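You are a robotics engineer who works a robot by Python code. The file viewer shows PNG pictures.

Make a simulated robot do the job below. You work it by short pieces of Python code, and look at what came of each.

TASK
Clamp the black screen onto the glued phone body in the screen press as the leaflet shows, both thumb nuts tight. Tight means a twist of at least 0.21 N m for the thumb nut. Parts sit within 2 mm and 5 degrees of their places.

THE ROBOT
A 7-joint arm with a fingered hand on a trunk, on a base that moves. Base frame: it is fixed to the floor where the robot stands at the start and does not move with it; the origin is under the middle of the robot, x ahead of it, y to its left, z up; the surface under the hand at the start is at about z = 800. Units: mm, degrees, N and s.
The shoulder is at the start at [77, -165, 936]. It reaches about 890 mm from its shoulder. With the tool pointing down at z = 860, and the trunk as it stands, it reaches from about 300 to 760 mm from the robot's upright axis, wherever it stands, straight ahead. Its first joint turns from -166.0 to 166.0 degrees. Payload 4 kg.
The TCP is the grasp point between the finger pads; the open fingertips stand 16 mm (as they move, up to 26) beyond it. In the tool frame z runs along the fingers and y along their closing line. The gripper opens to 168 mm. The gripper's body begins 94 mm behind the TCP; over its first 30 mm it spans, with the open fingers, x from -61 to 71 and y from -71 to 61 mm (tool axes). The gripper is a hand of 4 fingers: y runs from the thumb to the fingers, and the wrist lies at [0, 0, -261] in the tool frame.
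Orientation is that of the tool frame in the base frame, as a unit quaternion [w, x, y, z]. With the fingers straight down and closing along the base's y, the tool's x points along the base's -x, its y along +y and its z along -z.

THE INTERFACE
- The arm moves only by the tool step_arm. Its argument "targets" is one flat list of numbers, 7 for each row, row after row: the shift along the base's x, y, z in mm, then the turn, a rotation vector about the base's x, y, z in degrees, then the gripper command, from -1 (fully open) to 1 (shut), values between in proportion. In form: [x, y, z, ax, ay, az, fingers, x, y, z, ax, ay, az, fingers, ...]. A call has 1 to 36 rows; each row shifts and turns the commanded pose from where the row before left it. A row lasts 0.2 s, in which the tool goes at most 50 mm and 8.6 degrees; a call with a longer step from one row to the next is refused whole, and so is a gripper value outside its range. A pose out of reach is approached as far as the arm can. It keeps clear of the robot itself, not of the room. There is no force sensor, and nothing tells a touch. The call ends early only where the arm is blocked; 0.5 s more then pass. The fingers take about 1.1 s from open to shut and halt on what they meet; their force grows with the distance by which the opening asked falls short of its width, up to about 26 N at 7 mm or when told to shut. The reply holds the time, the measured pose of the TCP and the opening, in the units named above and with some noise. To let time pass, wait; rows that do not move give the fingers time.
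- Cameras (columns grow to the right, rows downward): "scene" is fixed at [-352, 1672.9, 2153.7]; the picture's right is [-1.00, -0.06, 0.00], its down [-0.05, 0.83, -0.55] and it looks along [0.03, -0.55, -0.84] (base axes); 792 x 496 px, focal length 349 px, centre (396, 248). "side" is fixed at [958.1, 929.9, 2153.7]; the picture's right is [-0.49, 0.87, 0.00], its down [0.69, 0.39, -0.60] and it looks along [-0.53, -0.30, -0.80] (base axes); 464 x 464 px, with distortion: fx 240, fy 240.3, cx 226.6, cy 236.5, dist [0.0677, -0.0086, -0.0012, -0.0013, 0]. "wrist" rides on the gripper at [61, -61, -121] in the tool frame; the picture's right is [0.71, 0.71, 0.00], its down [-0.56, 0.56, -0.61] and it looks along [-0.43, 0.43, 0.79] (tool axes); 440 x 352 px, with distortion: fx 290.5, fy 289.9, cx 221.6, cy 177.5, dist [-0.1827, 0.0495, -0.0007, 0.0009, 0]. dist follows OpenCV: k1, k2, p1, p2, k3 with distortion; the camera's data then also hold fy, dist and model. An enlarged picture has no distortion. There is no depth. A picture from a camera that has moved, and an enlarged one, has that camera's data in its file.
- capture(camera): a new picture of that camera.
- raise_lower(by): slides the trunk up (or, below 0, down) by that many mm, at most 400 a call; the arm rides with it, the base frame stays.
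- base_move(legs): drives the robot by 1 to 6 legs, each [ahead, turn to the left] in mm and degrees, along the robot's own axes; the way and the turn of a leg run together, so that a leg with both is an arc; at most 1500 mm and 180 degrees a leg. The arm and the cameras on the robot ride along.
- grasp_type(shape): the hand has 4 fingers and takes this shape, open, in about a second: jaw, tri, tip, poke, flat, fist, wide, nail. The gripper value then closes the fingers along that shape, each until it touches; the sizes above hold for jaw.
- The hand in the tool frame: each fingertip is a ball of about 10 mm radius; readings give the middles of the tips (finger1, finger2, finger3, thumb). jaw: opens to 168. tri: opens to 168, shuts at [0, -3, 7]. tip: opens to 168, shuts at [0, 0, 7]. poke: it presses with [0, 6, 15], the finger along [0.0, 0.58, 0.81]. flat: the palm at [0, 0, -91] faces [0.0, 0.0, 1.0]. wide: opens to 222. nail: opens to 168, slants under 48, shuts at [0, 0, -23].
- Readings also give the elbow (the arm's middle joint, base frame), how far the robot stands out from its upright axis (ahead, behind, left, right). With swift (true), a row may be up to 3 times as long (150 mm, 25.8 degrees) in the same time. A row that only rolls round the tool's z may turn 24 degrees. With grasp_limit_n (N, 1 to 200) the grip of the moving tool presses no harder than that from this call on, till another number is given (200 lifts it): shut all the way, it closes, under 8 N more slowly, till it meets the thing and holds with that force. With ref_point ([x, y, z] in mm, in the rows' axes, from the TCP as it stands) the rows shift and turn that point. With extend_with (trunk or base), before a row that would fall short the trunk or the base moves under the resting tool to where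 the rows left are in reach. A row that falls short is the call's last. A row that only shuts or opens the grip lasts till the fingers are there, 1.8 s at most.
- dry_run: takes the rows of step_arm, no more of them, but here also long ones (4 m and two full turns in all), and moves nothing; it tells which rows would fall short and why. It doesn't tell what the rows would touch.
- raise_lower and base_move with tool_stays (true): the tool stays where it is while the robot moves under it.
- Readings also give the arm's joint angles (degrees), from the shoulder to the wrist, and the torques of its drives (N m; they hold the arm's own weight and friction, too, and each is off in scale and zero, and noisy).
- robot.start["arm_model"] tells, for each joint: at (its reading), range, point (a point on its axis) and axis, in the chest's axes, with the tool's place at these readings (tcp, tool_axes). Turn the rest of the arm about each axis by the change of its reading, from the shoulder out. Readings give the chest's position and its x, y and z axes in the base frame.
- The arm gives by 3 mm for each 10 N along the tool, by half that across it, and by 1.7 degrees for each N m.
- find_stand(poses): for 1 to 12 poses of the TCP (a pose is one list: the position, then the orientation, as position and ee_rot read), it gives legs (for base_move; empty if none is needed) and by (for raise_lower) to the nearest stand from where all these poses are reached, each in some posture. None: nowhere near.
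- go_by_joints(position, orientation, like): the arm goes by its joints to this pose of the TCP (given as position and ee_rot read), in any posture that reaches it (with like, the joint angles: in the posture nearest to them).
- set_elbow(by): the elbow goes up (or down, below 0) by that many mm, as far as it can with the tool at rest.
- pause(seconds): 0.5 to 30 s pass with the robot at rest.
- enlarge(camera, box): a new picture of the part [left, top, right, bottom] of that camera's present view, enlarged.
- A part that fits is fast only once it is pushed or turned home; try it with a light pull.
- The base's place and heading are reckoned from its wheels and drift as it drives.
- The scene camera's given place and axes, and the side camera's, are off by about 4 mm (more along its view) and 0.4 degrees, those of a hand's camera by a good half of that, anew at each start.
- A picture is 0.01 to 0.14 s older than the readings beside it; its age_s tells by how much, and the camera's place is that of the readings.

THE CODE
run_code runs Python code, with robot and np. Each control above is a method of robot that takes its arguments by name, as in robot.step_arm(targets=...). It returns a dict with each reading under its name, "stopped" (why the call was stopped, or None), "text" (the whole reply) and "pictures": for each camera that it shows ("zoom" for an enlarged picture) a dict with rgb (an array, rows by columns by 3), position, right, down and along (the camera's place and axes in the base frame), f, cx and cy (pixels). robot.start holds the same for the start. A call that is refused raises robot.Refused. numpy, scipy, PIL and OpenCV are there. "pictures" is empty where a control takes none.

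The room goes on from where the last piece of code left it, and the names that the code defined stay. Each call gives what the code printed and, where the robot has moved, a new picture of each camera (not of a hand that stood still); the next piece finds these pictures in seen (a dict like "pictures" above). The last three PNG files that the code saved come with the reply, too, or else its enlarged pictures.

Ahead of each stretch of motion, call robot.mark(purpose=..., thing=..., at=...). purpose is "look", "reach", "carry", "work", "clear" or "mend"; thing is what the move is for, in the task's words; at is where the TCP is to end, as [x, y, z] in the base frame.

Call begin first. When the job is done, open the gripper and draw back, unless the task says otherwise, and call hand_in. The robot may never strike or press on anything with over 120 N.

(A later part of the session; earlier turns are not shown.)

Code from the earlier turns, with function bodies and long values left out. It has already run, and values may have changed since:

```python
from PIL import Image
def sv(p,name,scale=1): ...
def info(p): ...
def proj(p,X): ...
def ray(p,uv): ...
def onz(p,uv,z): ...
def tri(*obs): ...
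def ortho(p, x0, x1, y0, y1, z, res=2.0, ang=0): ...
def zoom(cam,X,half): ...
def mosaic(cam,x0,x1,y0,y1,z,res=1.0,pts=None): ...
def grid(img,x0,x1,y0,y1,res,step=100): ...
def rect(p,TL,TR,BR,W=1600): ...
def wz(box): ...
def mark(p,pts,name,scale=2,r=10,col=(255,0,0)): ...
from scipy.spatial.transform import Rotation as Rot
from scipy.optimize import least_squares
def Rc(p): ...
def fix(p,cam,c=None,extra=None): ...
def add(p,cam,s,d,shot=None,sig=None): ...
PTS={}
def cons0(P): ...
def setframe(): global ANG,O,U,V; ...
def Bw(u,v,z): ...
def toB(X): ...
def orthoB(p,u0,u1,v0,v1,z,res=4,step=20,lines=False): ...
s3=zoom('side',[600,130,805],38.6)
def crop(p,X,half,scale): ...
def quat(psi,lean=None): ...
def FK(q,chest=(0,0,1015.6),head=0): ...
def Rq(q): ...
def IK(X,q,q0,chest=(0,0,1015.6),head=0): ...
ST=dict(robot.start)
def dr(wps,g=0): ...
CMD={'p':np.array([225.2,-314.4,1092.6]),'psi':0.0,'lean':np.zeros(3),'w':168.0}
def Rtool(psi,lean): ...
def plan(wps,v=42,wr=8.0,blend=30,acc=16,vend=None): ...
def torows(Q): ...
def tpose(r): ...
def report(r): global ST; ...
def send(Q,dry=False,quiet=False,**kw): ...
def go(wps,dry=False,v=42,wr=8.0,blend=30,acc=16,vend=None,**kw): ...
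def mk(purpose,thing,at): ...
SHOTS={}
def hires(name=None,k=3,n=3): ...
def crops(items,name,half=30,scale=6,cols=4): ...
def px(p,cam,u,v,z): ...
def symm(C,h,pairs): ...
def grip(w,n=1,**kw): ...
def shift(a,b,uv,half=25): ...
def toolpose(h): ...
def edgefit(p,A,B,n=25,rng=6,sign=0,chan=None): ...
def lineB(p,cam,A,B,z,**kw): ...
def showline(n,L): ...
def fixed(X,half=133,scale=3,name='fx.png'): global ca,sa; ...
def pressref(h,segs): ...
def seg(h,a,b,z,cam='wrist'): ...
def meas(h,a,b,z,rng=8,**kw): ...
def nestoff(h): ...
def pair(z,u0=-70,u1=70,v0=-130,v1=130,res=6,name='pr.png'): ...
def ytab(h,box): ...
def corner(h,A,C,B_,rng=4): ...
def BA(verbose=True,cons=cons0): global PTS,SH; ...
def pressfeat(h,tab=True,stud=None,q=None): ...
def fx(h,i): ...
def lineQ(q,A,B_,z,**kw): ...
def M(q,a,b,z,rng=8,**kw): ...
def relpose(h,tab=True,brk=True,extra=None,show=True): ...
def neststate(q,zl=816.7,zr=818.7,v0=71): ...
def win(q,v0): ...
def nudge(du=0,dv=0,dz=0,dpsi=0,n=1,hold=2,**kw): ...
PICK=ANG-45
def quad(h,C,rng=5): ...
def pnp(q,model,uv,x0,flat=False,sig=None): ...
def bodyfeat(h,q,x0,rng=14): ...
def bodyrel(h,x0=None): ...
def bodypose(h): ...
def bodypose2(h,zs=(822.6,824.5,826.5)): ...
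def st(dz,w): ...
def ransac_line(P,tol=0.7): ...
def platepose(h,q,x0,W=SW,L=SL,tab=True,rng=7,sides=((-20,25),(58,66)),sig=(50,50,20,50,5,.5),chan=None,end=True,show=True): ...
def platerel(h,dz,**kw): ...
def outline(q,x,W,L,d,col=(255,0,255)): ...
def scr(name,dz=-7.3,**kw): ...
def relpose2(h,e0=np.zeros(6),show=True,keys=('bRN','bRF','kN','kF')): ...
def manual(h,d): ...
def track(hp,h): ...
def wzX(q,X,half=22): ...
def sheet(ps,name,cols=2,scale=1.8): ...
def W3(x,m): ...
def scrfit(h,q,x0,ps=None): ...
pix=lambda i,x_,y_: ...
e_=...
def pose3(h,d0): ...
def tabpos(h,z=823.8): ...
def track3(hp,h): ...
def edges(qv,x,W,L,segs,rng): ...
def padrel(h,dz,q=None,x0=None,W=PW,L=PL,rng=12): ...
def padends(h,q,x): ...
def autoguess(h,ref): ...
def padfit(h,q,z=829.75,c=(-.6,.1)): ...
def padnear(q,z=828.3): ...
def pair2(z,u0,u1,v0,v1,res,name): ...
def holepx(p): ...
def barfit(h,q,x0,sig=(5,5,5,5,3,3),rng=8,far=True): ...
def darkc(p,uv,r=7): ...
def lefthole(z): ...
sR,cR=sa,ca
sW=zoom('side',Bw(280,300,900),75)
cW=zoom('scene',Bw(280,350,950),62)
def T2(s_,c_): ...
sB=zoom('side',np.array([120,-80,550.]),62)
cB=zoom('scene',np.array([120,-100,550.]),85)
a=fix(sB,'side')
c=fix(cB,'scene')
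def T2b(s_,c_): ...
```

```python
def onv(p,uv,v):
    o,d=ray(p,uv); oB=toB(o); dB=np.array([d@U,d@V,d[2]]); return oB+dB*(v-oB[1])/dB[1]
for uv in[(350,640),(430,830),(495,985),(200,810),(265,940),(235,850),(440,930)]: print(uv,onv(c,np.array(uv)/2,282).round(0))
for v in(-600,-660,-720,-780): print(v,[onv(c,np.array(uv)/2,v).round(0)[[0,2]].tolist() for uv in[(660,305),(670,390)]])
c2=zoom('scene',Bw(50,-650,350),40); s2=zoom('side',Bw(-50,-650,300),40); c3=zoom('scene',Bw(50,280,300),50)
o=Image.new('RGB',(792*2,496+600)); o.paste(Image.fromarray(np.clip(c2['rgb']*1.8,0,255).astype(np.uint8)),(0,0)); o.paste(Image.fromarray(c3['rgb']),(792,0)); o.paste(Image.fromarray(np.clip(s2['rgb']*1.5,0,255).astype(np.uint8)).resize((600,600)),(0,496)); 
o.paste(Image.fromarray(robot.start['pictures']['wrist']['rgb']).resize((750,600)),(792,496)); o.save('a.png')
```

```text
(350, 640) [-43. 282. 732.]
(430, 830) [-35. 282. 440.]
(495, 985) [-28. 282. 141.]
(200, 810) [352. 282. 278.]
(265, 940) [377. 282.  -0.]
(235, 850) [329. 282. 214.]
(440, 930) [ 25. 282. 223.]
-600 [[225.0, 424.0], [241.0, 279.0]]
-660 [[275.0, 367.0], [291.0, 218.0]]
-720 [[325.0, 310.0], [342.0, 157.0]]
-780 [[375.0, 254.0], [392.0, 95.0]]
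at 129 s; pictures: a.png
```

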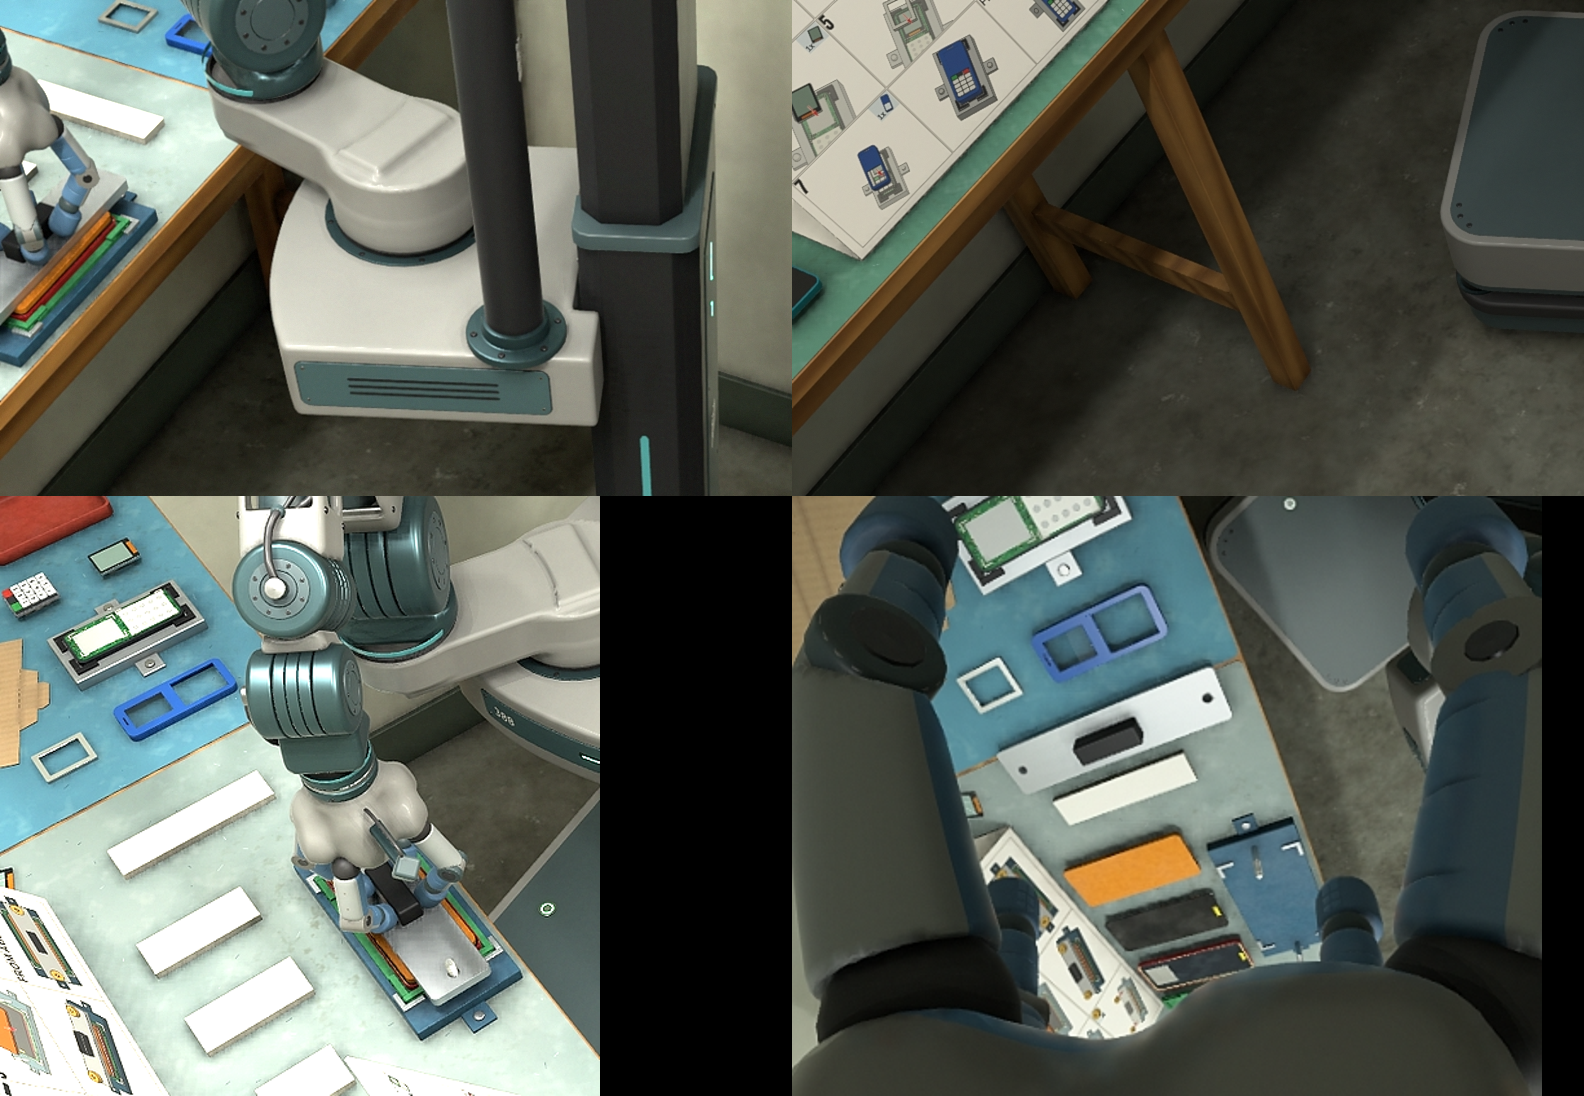

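```python
def intool(h,uv,axis,val):
    q=fix(h,'wrist'); t,R=toolpose(h); o,d=ray(q,uv); o=R.T@(o-t); d=R.T@d; return (o+d*(val-o[axis])/d[axis]).round(1)
for nm,l_,r_ in[('bar5',(440,383),(1182,390)),('bar0',(393,357),(1238,359)),('scr_sl1',(356,337),(1280,341)),('pad3',(238,288),(1403,293))]:
    hh=SHOTS[nm]; print(nm,hh['tips'][0],'thumb knuckle',intool(hh,l_,0,11),'finger1 knuckle',intool(hh,r_,1,-11),'outer',intool(hh,(l_[0]-120,l_[1]-60),0,11))
qs=fix(sR,'side'); qc=fix(cR,'scene')
def cropinv(p,X,half,scale,uv):
    u,v=proj(p,X)[0]; return np.array([round(u)-half,round(v)-half])+np.array(uv)/scale
X0=Bw(239,-818,810)
for uv in[(72,521),(400,389),(799,203)]: print(toB(onz(qs,cropinv(qs,X0,200,2,uv),800)).round(1))
for uv in[(1140-800,362),(1470-800,447)]: print(toB(onz(qc,cropinv(qc,X0,200,2,uv),800)).round(1))
sa_=zoom('side',X0,12); ca_=zoom('scene',X0,12); sl_=zoom('side',Bw(300,292,810),12)
o=Image.new('RGB',(464*2+792,496)); o.paste(Image.fromarray(sa_['rgb']),(0,0)); o.paste(Image.fromarray(ca_['rgb']),(464,0)); o.paste(Image.fromarray(sl_['rgb']),(464+792,0)); o.save('a.png')
```

```text
bar5 [24.7, 0.3, 4.9] thumb knuckle [ 11.  -60.4 -42. ] finger1 knuckle [ 59.5 -11.  -42.6] outer [ 11.  -70.6 -46. ]
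bar0 [33.0, 0.0, 5.9] thumb knuckle [ 11.  -64.8 -43.3] finger1 knuckle [ 64.6 -11.  -43.9] outer [ 11.  -74.2 -47.1]
scr_sl1 [38.1, -0.2, 6.7] thumb knuckle [ 11.  -68.  -44.3] finger1 knuckle [ 67.8 -11.  -45.4] outer [ 11.  -76.9 -47.9]
pad3 [58.1, 0.3, 7.4] thumb knuckle [ 11.  -76.2 -49. ] finger1 knuckle [ 75.7 -11.  -50. ] outer [ 11.  -83.6 -51.9]
[ 436.2 -852.3  800. ]
[ 236.4 -842.4  800. ]
[ -39.2 -854.8  800. ]
[ 306.2 -854.4  800. ]
[  77.1 -855.1  800. ]
at 129 s; pictures: a.png
```

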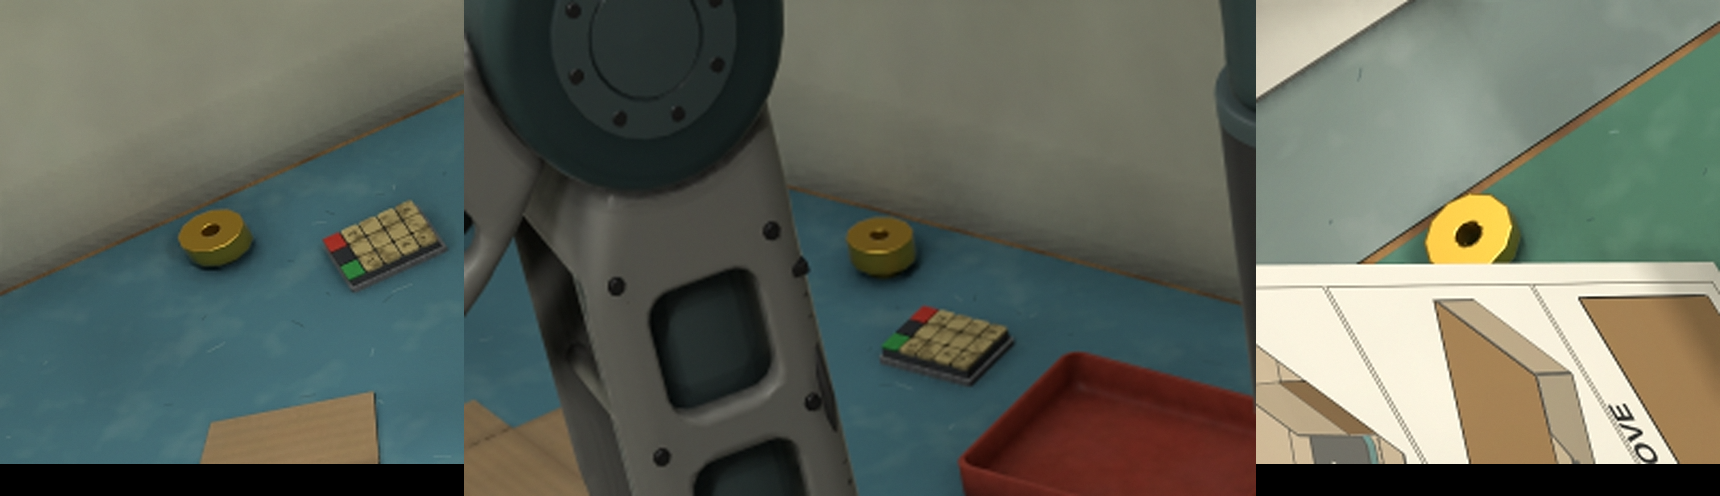

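```python
a=fix(sB,'side'); c=fix(cB,'scene')
_,_,pts=FK(np.array(ST['joint angles']),ST['chest position']); print([p.round(0) for p in pts])
j1,j2=pts[0],pts[1]; d=(j2-j1)[:2]; d/=np.linalg.norm(d); nl=np.array([-d[1],d[0]])
def onplane(p,uv,off):
    o,dd=ray(p,uv); t=(off-(o[:2]-j1[:2])@nl)/(dd[:2]@nl); X=o+dd*t; return ((X[:2]-j1[:2])@d).round(0),X[2].round(0)
for off in(45,55,65):
    print(off,'side',[onplane(a,np.array(uv)/3,off) for uv in[(470,513),(580,487),(680,455),(680,405)]],'scene',[onplane(c,np.array(uv)/2,off) for uv in[(640,268),(700,300),(700,265)]])
s3=zoom('side',Bw(440,-870,1000),30); c3=zoom('scene',Bw(440,-870,1000),30)
o=Image.new('RGB',(928+1584//2*1,928)); e_=lambda p:Image.fromarray(np.clip((p['rgb'].astype(float)-70)*2.6,0,255).astype(np.uint8))
o.paste(e_(s3).resize((928,928)),(0,0)); o.paste(e_(c3),(928,0)); o.save('a.png')
```

```text
[array([ 60.,  -0., 858.]), array([199., -91., 938.]), array([ 199.,  -91., 1017.]), array([ 209.,  -84., 1282.]), array([ 360.,   19., 1169.]), array([ 406.,   50., 1120.]), array([ 406.,   51., 1050.])]
45 side [(np.float64(192.0), np.float64(888.0)), (np.float64(123.0), np.float64(876.0)), (np.float64(58.0), np.float64(873.0)), (np.float64(50.0), np.float64(915.0))] scene [(np.float64(178.0), np.float64(872.0)), (np.float64(96.0), np.float64(870.0)), (np.float64(86.0), np.float64(915.0))]
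55 side [(np.float64(192.0), np.float64(898.0)), (np.float64(124.0), np.float64(887.0)), (np.float64(59.0), np.float64(884.0)), (np.float64(51.0), np.float64(925.0))] scene [(np.float64(165.0), np.float64(883.0)), (np.float64(84.0), np.float64(882.0)), (np.float64(74.0), np.float64(926.0))]
65 side [(np.float64(192.0), np.float64(908.0)), (np.float64(125.0), np.float64(897.0)), (np.float64(61.0), np.float64(894.0)), (np.float64(53.0), np.float64(935.0))] scene [(np.float64(152.0), np.float64(894.0)), (np.float64(72.0), np.float64(893.0)), (np.float64(62.0), np.float64(937.0))]
Traceback (most recent call last):
  File "code121", line 8, in <module>
    s3=zoom('side',Bw(440,-870,1000),30); c3=zoom('scene',Bw(440,-870,1000),30)
  File "code4", line 7, in zoom
    return robot.enlarge(camera=cam,box=[float(b) for b in box])['pictures']['zoom']
           ~~~~~~~~~~~~~^^^^^^^^^^^^^^^^^^^^^^^^^^^^^^^^^^^^^^^^
Refused: -6.947553559729101 is not a number from 0 to 464
at 129 s; pictures: none, as the robot has not moved
```

```python
s3=zoom('side',Bw(440,-870,900),24); c3=zoom('scene',Bw(440,-870,1000),26)
o=Image.new('RGB',(928+792,928)); e_=lambda p:Image.fromarray(np.clip((p['rgb'].astype(float)-60)*2.4,0,255).astype(np.uint8))
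o.paste(e_(s3).resize((928,928)),(0,0)); o.paste(e_(c3),(928,0)); o.save('a.png')
```

```text
Traceback (most recent call last):
  File "code122", line 1, in <module>
    s3=zoom('side',Bw(440,-870,900),24); c3=zoom('scene',Bw(440,-870,1000),26)
                                            ~~~~^^^^^^^^^^^^^^^^^^^^^^^^^^^^^^
  File "code4", line 7, in zoom
    return robot.enlarge(camera=cam,box=[float(b) for b in box])['pictures']['zoom']
           ~~~~~~~~~~~~~^^^^^^^^^^^^^^^^^^^^^^^^^^^^^^^^^^^^^^^^
Refused: -5.7963145381911545 is not a number from 0 to 496
at 129 s; pictures: 1005_zoom.png
```

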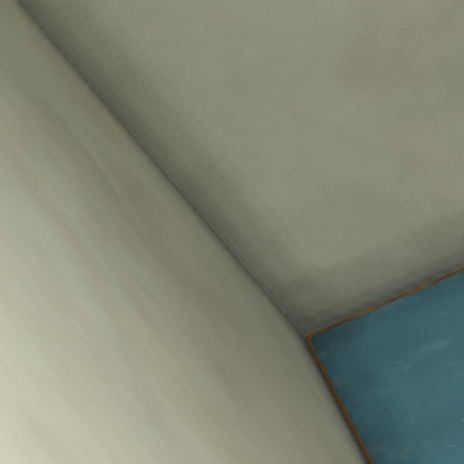

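```python
c3=robot.enlarge(camera='scene',box=[255.,0.,351.,60.])['pictures']['zoom']
o=Image.new('RGB',(928+792,928)); o.paste(e_(s3).resize((928,928)),(0,0)); o.paste(e_(c3),(928,0)); o.save('a.png')
```

```text
Traceback (most recent call last):
  File "code123", line 2, in <module>
    o=Image.new('RGB',(928+792,928)); o.paste(e_(s3).resize((928,928)),(0,0)); o.paste(e_(c3),(928,0)); o.save('a.png')
                                              ~~^^^^
TypeError: 'numpy.ndarray' object is not callable
at 129 s; pictures: 1006_zoom.png
```

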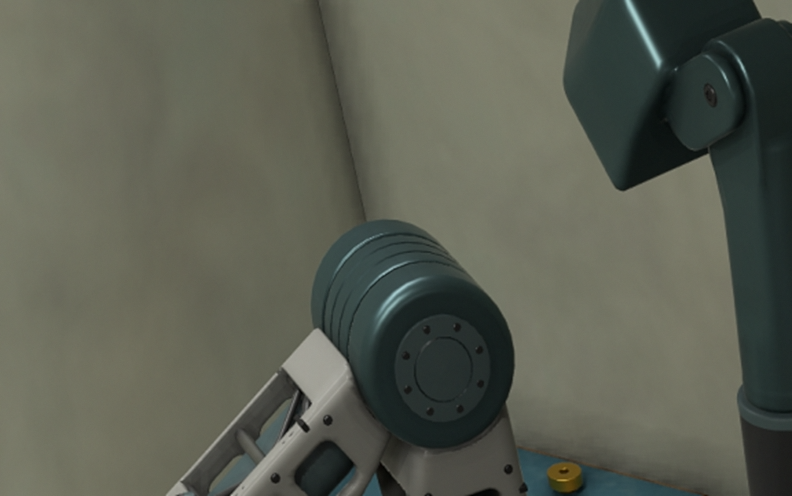

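```python
a=fix(s3,'side'); c=fix(c3,'scene')
def vline(p,uv):
    o,d=ray(p,uv); return toB(o)[:2],np.array([d@U,d@V])
for ua,uc in[((21,2),(318,0)),((190,205),(366,218))]:
    (o1,d1),(o2,d2)=vline(a,ua),vline(c,uc); t=np.linalg.solve(np.array([d1,-d2]).T,o2-o1); print('corner',(o1+t[0]*d1).round(1))
print('table corner',toB(onz(a,(305,339),797)).round(1))
X,res=tri((fix(sa_,'side'),(210.5,229)),(fix(ca_,'scene'),(879-464,234.5))); print('right nut top',toB(X).round(1),res)
print('left nut',[toB(onz(fix(sl_,'side'),(1468-464-792,233.5),z)).round(1) for z in(811,812.8,814)])
p=fix(sl_,'side'); print('dia',np.linalg.norm(onz(p,(1425-1256,240),812.8)-onz(p,(1513-1256,226),812.8)).round(1))
```

```text
corner [ 440.6 -874.8]
corner [ 442.3 -877.1]
table corner [ 439.  -858.2  797. ]
right nut top [ 238.8 -818.3  812.5] [0.3489678117934597, 0.34896781179335157]
left nut [array([300.1, 290.6, 811. ]), array([300. , 291.6, 812.8]), array([299.9, 292.2, 814. ])]
dia 29.9
at 129 s; pictures: none, as the robot has not moved
```

```python
def handpts(w):
    r=w/2+9.4; rk=np.interp(r,[10,24.7,33,38,58,94],[50,60,64.7,68,76,85]); zk=np.interp(r,[10,24.7,38,58,94],[-38,-42,-45,-49.5,-60]); P=[]
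    for e in np.array([[1,0],[0,1],[-1,0],[0,-1.]]):
        for t in np.linspace(0,1,7):
            P.append([*(e*(r+(rk-r)*t)),9.5+(zk-9.5)*t,11+3*t]); P.append([*(e*(rk+(46-rk)*t)),zk+(-108-zk)*t,14+2*t])
    P+=[[0,0,-128,48],[0,0,-160,42],[0,0,-190,48],[0,0,-225,52],[0,0,-261,62],[66,-66,-126,22],[48,-48,-135,12]]
    return np.array(P)
def rectdist(X,c0,e1,l1,e2,l2):
    d=X-c0; a=np.clip(d@e1,0,l1); b=np.clip(d@e2,0,l2); return np.linalg.norm(d-a[:,None]*e1-b[:,None]*e2,axis=1)
sl=np.array([151,0,263.5]); Ls=np.linalg.norm(sl); sl=sl/Ls; ev=np.array([0,1.,0])
OBS=dict(ret=(np.array([239,351,800.]),sl,Ls,ev,420),press=(np.array([239,-230,800.]),sl,Ls,ev,421),key=(np.array([-27,270,800.]),sl,Ls,ev,420),
         wall=(np.array([-900,-876,0.]),np.array([1.,0,0]),1400,np.array([0,0,1.]),2500),back=(np.array([441,-900,0.]),ev,3000,np.array([0,0,1.]),2500))
def clear(p,psi,lean,w):
    H=handpts(w); X=Rtool(psi,lean).apply(H[:,:3])+p; XB=np.c_[(X-O)@U,(X-O)@V,X[:,2]]
    return {k:round(float((rectdist(XB,*o)-H[:,3]).min()-2),1) for k,o in OBS.items()}
NL=Bw(300,291.6,817)
for dp in(-10,0,10,20,30): print(dp,clear(NL,PICK+dp,[0,0,0],42),clear(NL+[0,0,25],PICK+dp,[0,0,0],42)['ret'])
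def pathclear(Q):
    m={}
    for a,b in zip(Q[:-1],Q[1:]):
        for t in(0,.33,.66,1):
            s=a+(b-a)*t
            for k,v in clear(s[:3],s[3],s[4:7],s[7]).items(): m[k]=min(m.get(k,1e9),v)
    return m
for ch in[(80,0),(95,0)]:
    q_,e=IK(NL,quat(PICK+10),np.array([10,-40,50,60,0,40,0.]),(ch[0],0,1017)); print(ch,q_.round(1),round(e,2),[toB(p).round(0).tolist() for p in FK(q_,(ch[0],0,1017))[2][1:6]])
```

```text
-10 {'ret': -4.6, 'press': 46.3, 'key': 108.9, 'wall': 1099.8, 'back': 73.2} 2.9
0 {'ret': 4.8, 'press': 42.1, 'key': 107.6, 'wall': 1103.6, 'back': 77.0} 9.7
10 {'ret': 7.7, 'press': 33.5, 'key': 108.9, 'wall': 1099.8, 'back': 73.2} 3.3
20 {'ret': 1.3, 'press': 27.3, 'key': 112.6, 'wall': 1094.3, 'back': 67.7} -2.5
30 {'ret': -3.6, 'press': 24.5, 'key': 112.6, 'wall': 1090.5, 'back': 63.9} -7.9
(80, 0) [  0.1 -24.   59.8  45.4  -0.   74.9  -9.8] 0.0 [[-74.0, -85.0, 937.0], [-74.0, -85.0, 1017.0], [99.0, 89.0, 1118.0], [249.0, 240.0, 1097.0], [300.0, 292.0, 1078.0]]
(95, 0) [  3.4 -28.8  56.1  52.1  -0.   71.8  -8.2] 0.0 [[-57.0, -88.0, 937.0], [-57.0, -88.0, 1017.0], [106.0, 85.0, 1133.0], [251.0, 240.0, 1101.0], [300.0, 292.0, 1078.0]]
at 129 s; pictures: none, as the robot has not moved
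```

```python
DR=np.zeros(3)   # true = Rz(DR[2]) @ odometry + DR[:2]
def Rd(): return Rot.from_euler('z',DR[2],degrees=True)
def corrpic(p):
    p=dict(p); p['position']=Rd().apply(p['position'])+np.r_[DR[:2],0]
    for k in('right','down','along'): p[k]=Rd().apply(p[k])
    return p
def corr(r):
    r=dict(r); r['odo']=np.array(r['position']); r['position']=Rd().apply(r['position'])+np.r_[DR[:2],0]
    x,y,z,w=(Rd()*Rq(r['ee_rot'])).as_quat(); r['ee_rot']=[w,x,y,z]; return r
def wz(box): return corrpic(robot.enlarge(camera='wrist',box=[float(b) for b in box])['pictures']['zoom'])
def torows(Q):
    rows=[]; Ri=Rd().inv()
    for a,b in zip(Q[:-1],Q[1:]):
        rv=np.degrees((Rtool(b[3],b[4:7])*Rtool(a[3],a[4:7]).inv()).as_rotvec())
        rows.append([float(x) for x in np.r_[Ri.apply(b[:3]-a[:3]),Ri.apply(rv),np.clip(1-b[7]/84,-1,1)]])
    return rows
def send(Q,dry=False,quiet=False,**kw):
    rows=torows(Q)
    if dry: print(len(rows),'rows',robot.dry_run(targets=sum(rows[:36],[]))['text']); return
    for i in range(0,len(rows),36):
        r=corr(robot.step_arm(targets=sum(rows[i:i+36],[]),**kw)); b=Q[min(i+36,len(rows))]
        CMD.update(p=b[:3].copy(),psi=b[3],lean=b[4:7].copy(),w=b[7])
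        if r['stopped']: print(r['text']); break
    if quiet: globals()['ST']=r
    else: report(r)
    return r
def drive(legs):
    x0,y0,h0=ST['robot x, y, heading']; r=corr(robot.base_move(legs=legs)); x1,y1,h1=r['robot x, y, heading']
    Rr=Rot.from_euler('z',h1-h0,degrees=True); t=np.r_[DR[:2],0]; a=Rd().apply([x0,y0,0])+t; b=Rd().apply([x1,y1,0])+t
    CMD['p']=Rr.apply(CMD['p']-a)+b; CMD['psi']=CMD['psi']+h1-h0; CMD['lean']=Rr.apply(CMD['lean']); print('robot',r['robot x, y, heading'],'stands out',r['stands out']); report(r); return r
b=toB(CMD['p'])
go([dict(p=Bw(b[0],b[1],b[2]+4),w=54,blend=1),dict(p=Bw(b[0],b[1],905))],v=20,acc=4,vend=12)
hB=hires('bar_done'); sv(hB,'c.png',.7)
mk('reach','thumb nut',NL)
r=drive([[80,0]])
h=hires('drv1'); sv(h,'h.png')
```

```text
t 130.4 stop None | B [  1.   -1.  905.3] err [ 1.8 -1.8  0.3] psi -156.82 / -156.86 lean [ 0.14 -0.09 -0.  ] w 53.4
  q [32.9, -67.2, -11.0, 131.6, -0.1, 59.3, 101.3] tau [-0.59, 0.22, -5.64, -6.27, -0.02, 0.09, -0.03] chest [-0.2, -0.5, 1017.5]
  tips [[36.0, 0.1, 5.8], [0.6, 36.6, 6.0], [-36.3, 0.4, 6.6], [0.3, -36.0, 6.9]]
robot [81.5, -0.5, 0.1] stands out [486.0, 255.0, 267.0, 267.0]
t 131.7 stop None | B [ 76.1  27.9 904.2] err [ 0.5 -3.9 -0.8] psi -156.82 / -156.86 lean [ 0.11  0.02 -0.  ] w 53.4
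  q [32.9, -67.2, -10.9, 131.6, -0.1, 59.3, 101.3] tau [-0.04, -0.1, -5.9, -6.21, -0.02, 0.05, -0.03] chest [80.8, -0.5, 1017.3]
  tips [[36.0, 0.1, 5.8], [0.6, 36.6, 6.0], [-36.3, 0.4, 6.6], [0.3, -36.0, 6.9]]
at 132 s; pictures: scene, wrist, side, c.png, h.png
```

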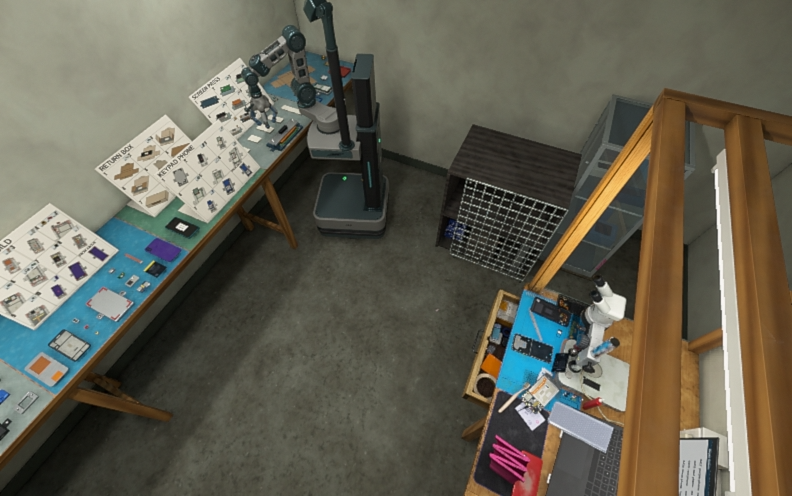

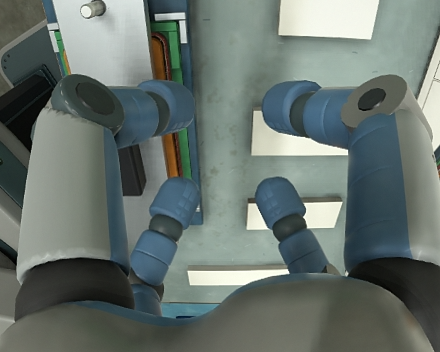

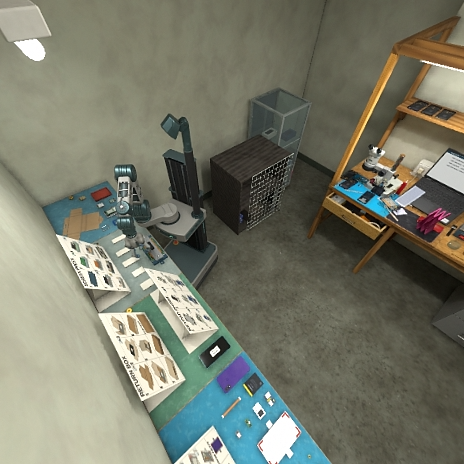

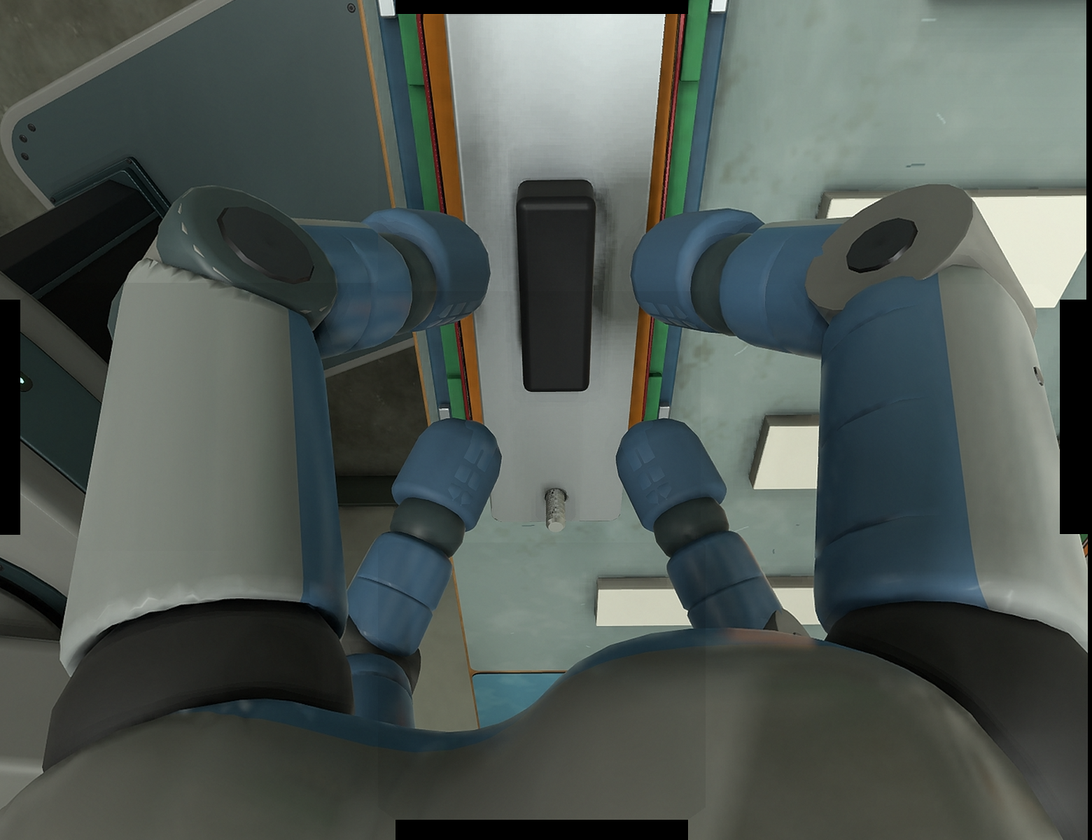

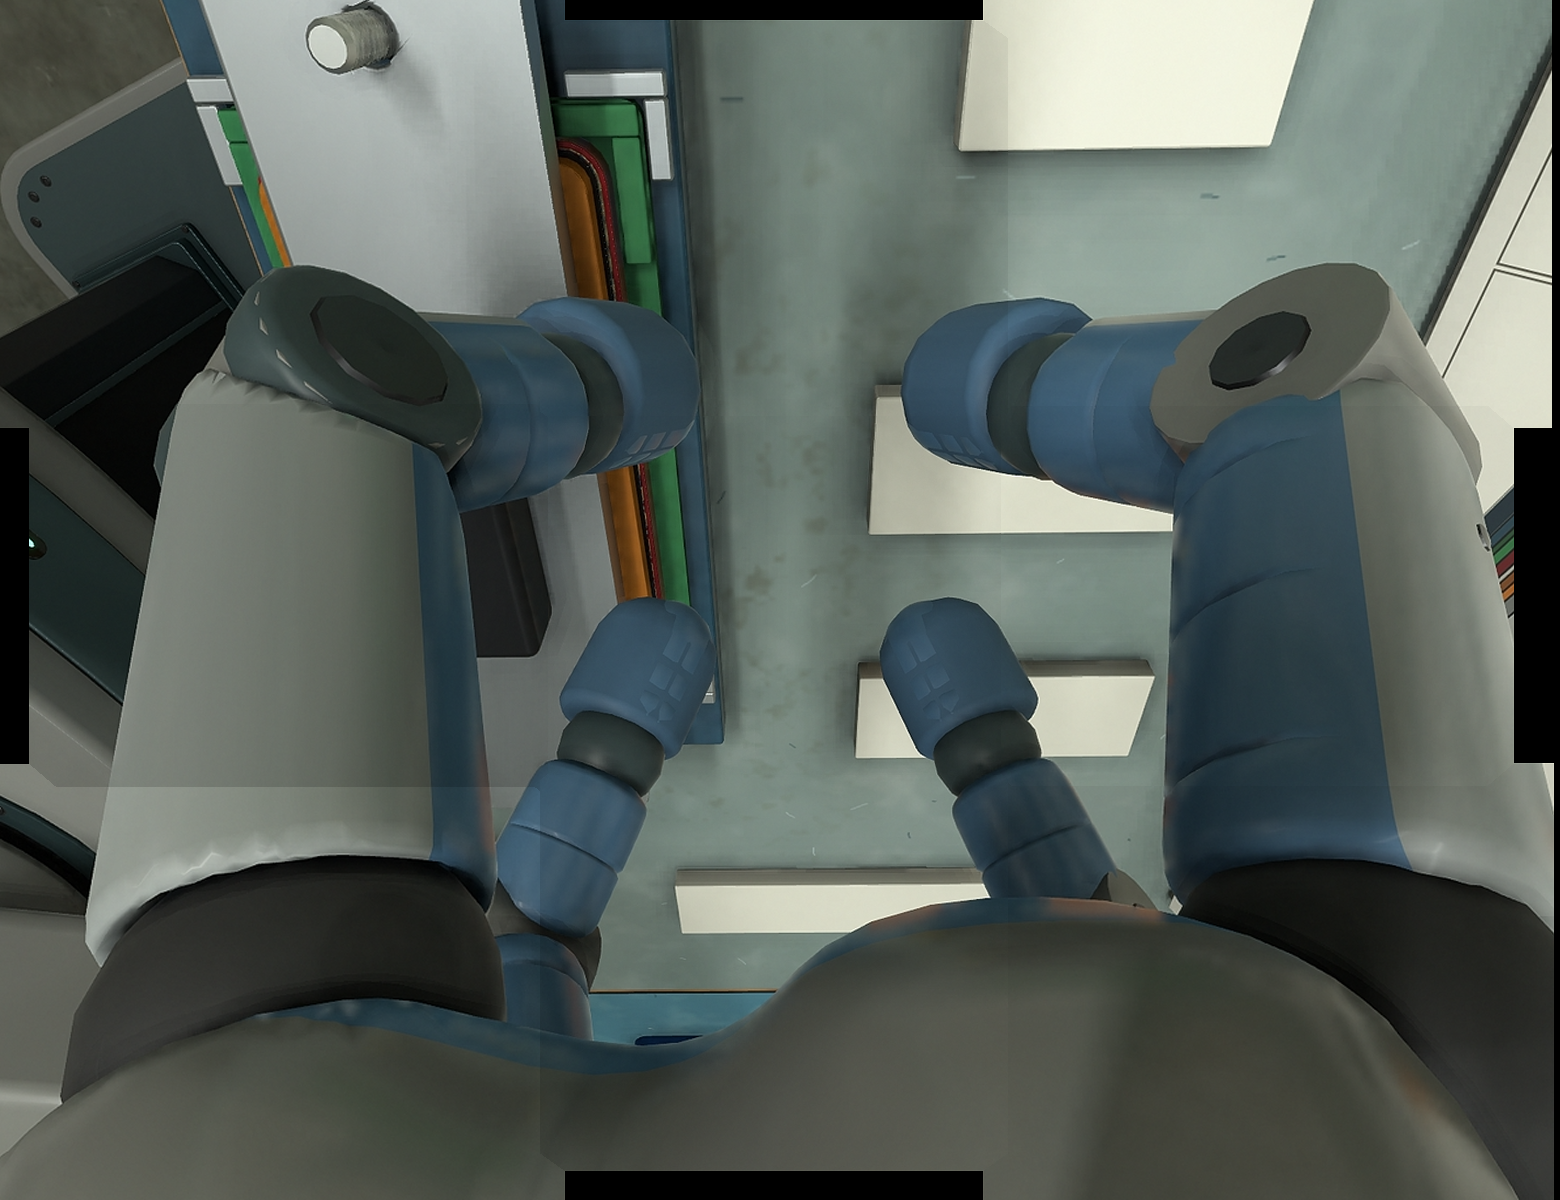

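```python
CMD['p']=CMD['p']-[1.5,1.0,0]
def locate(h,d,sig=(4,4,.7,.08,.08,.6)):
    f=lambda e: np.r_[((proj(fix(h,'wrist',None,e),[PTS[k] for k in d])-np.array(list(d.values())))/.8).ravel(),e/np.array(sig)]
    s=least_squares(f,np.zeros(6),loss='soft_l1'); e=s.x; print('e',e.round(2),{k:float(v) for k,v in zip(d,np.linalg.norm(s.fun[:-6].reshape(-1,2),axis=1).round(1))}); return e
d=dict(kF=corner(h,(655,179.5),(673,179),(668,140)),kN=corner(h,(240,185),(226,185),(212,140)),bRF=corner(h,(695,744),(724,744),(721,715)),w1=corner(h,(740,932),(680,932),(677,895)),w2=corner(h,(740,882),(676,882),(679,920)))
e=locate(h,d); q=fix(h,'wrist',None,e); print('tool',toB(toolpose(h)[0]+e[:3]).round(2),'cmd',toB(CMD['p']).round(2))
pS=wzX(q,Bw(0,98.7,850),22); sv(pS,'c.png',3)
for z in(855,856,857): print(z,toB(onz(q,(325.5,47),z)).round(2))
```

```text
e [ 0.39 -0.27 -0.85 -0.03 -0.   -0.12] {'kF': 0.2, 'kN': 0.6, 'bRF': 2.8, 'w1': 0.2, 'w2': 2.5}
tool [ 75.51  29.14 903.31] cmd [ 74.56  30.38 905.  ]
855 [ -0.89  98.42 855.  ]
856 [ -0.44  98.5  856.  ]
857 [ -0.    98.59 857.  ]
at 132 s; pictures: c.png
```

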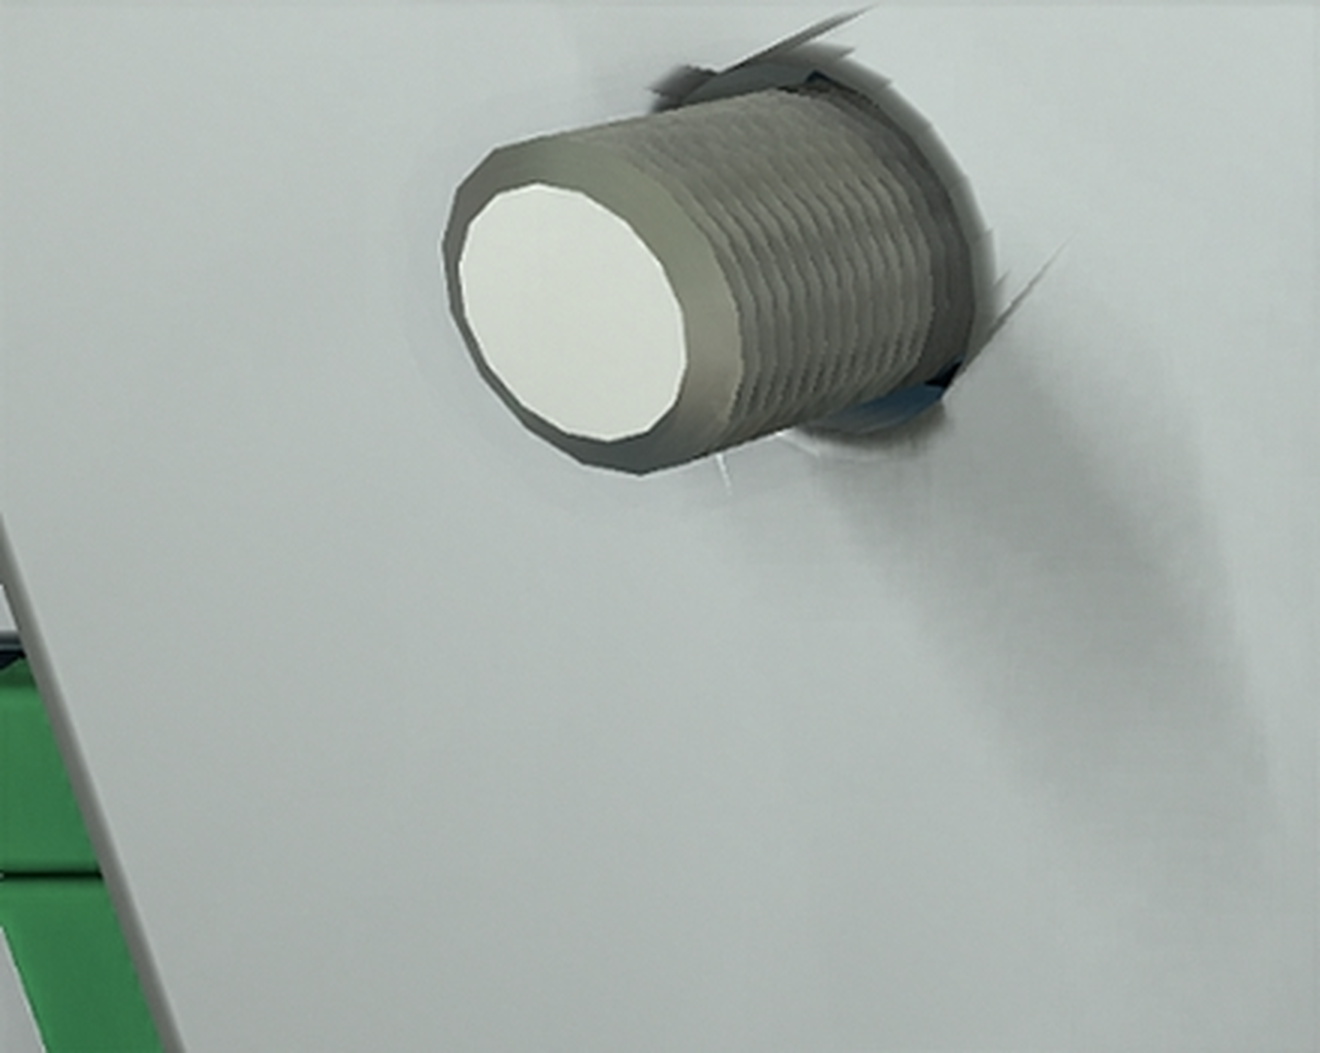

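```python
wps=[dict(p=Bw(205,165,900),psi=PICK-12,w=46,blend=50),dict(p=Bw(240,268,880),psi=PICK+3,blend=30),dict(p=Bw(296,283,858),psi=PICK+3,w=44)]
Q=plan(wps,v=36,acc=12,vend=5); print(len(Q)-1,pathclear(Q)); send(Q,dry=True)
for z in(858,845,835,825,817): print(z,[(dp,clear(Bw(300,291.6,z),PICK+dp,[0,0,0],42)['ret']) for dp in(0,3,6)])
```

```text
18 {'ret': 12.8, 'press': 13.1, 'key': 24.0, 'wall': 842.4, 'back': 81.0}
18 rows every row is in reach
fingertips at the last pose, as now bent (base frame): [[769.0, 238.0, 851.0], [818.0, 222.0, 850.0], [801.0, 173.0, 851.0], [753.0, 189.0, 851.0]]
858 [(0, 7.8), (3, 5.8), (6, 3.9)]
845 [(0, 9.3), (3, 7.5), (6, 5.5)]
835 [(0, 9.3), (3, 8.6), (6, 6.6)]
825 [(0, 6.6), (3, 9.5), (6, 8.5)]
817 [(0, 4.8), (3, 7.5), (6, 10.3)]
at 132 s; pictures: scene, wrist, side
```

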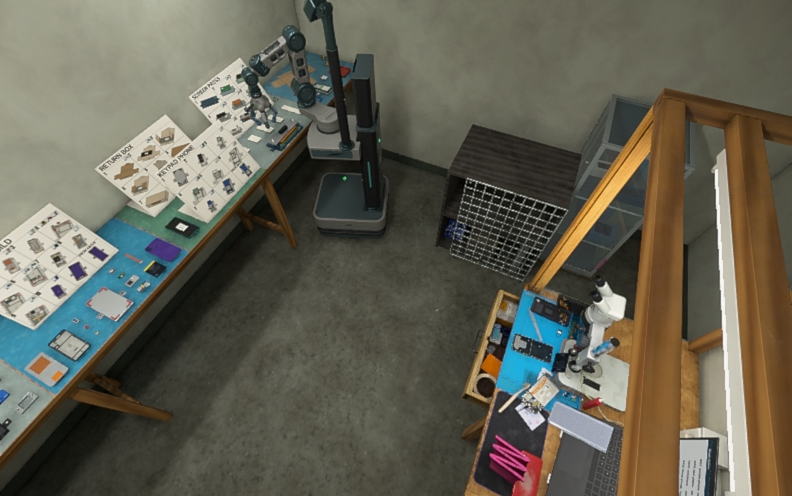

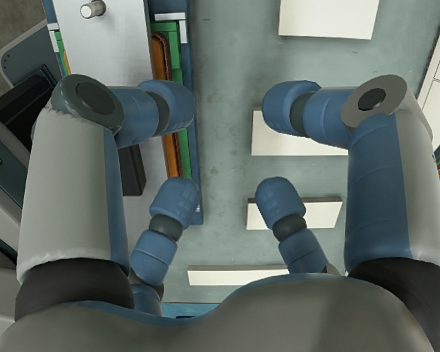

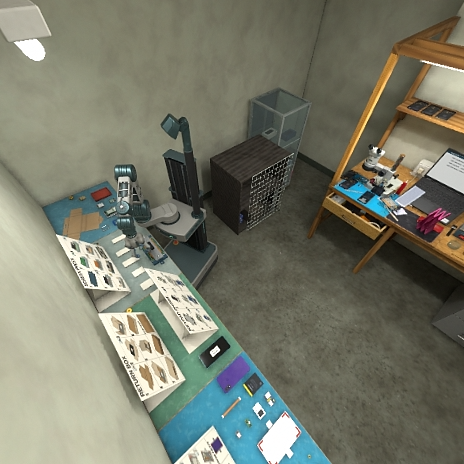

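```python
wps=[dict(p=Bw(205,160,905),psi=PICK-12,w=46,blend=50),dict(p=Bw(238,272,880),psi=PICK+2,w=44)]
Q=plan(wps,v=36,acc=12,vend=8); print(pathclear(Q)); r=send(Q,grasp_limit_n=12)
h=hires('nutL0'); sv(h,'h.png'); fixed(Bw(270,280,900),half=200,scale=2)
```

```text
{'ret': 24.6, 'press': 18.3, 'key': 18.8, 'wall': 842.4, 'back': 139.0}
t 135.1 stop None | B [238.  269.9 881.3] err [-0.  -2.1  1.3] psi -64.42 / -64.41 lean [ 0.06  0.1  -0.  ] w 47.1
  q [8.7, -38.6, 41.7, 64.8, -0.2, 73.7, 4.4] tau [-0.48, -0.28, -16.4, -6.43, 0.11, 0.05, 0.0] chest [80.8, -0.8, 1016.8]
  tips [[32.5, 0.0, 5.8], [0.0, 31.2, 5.5], [-30.9, 0.3, 5.7], [0.0, -32.3, 5.7]]
at 135 s; pictures: scene, wrist, side, h.png, fx.png
```

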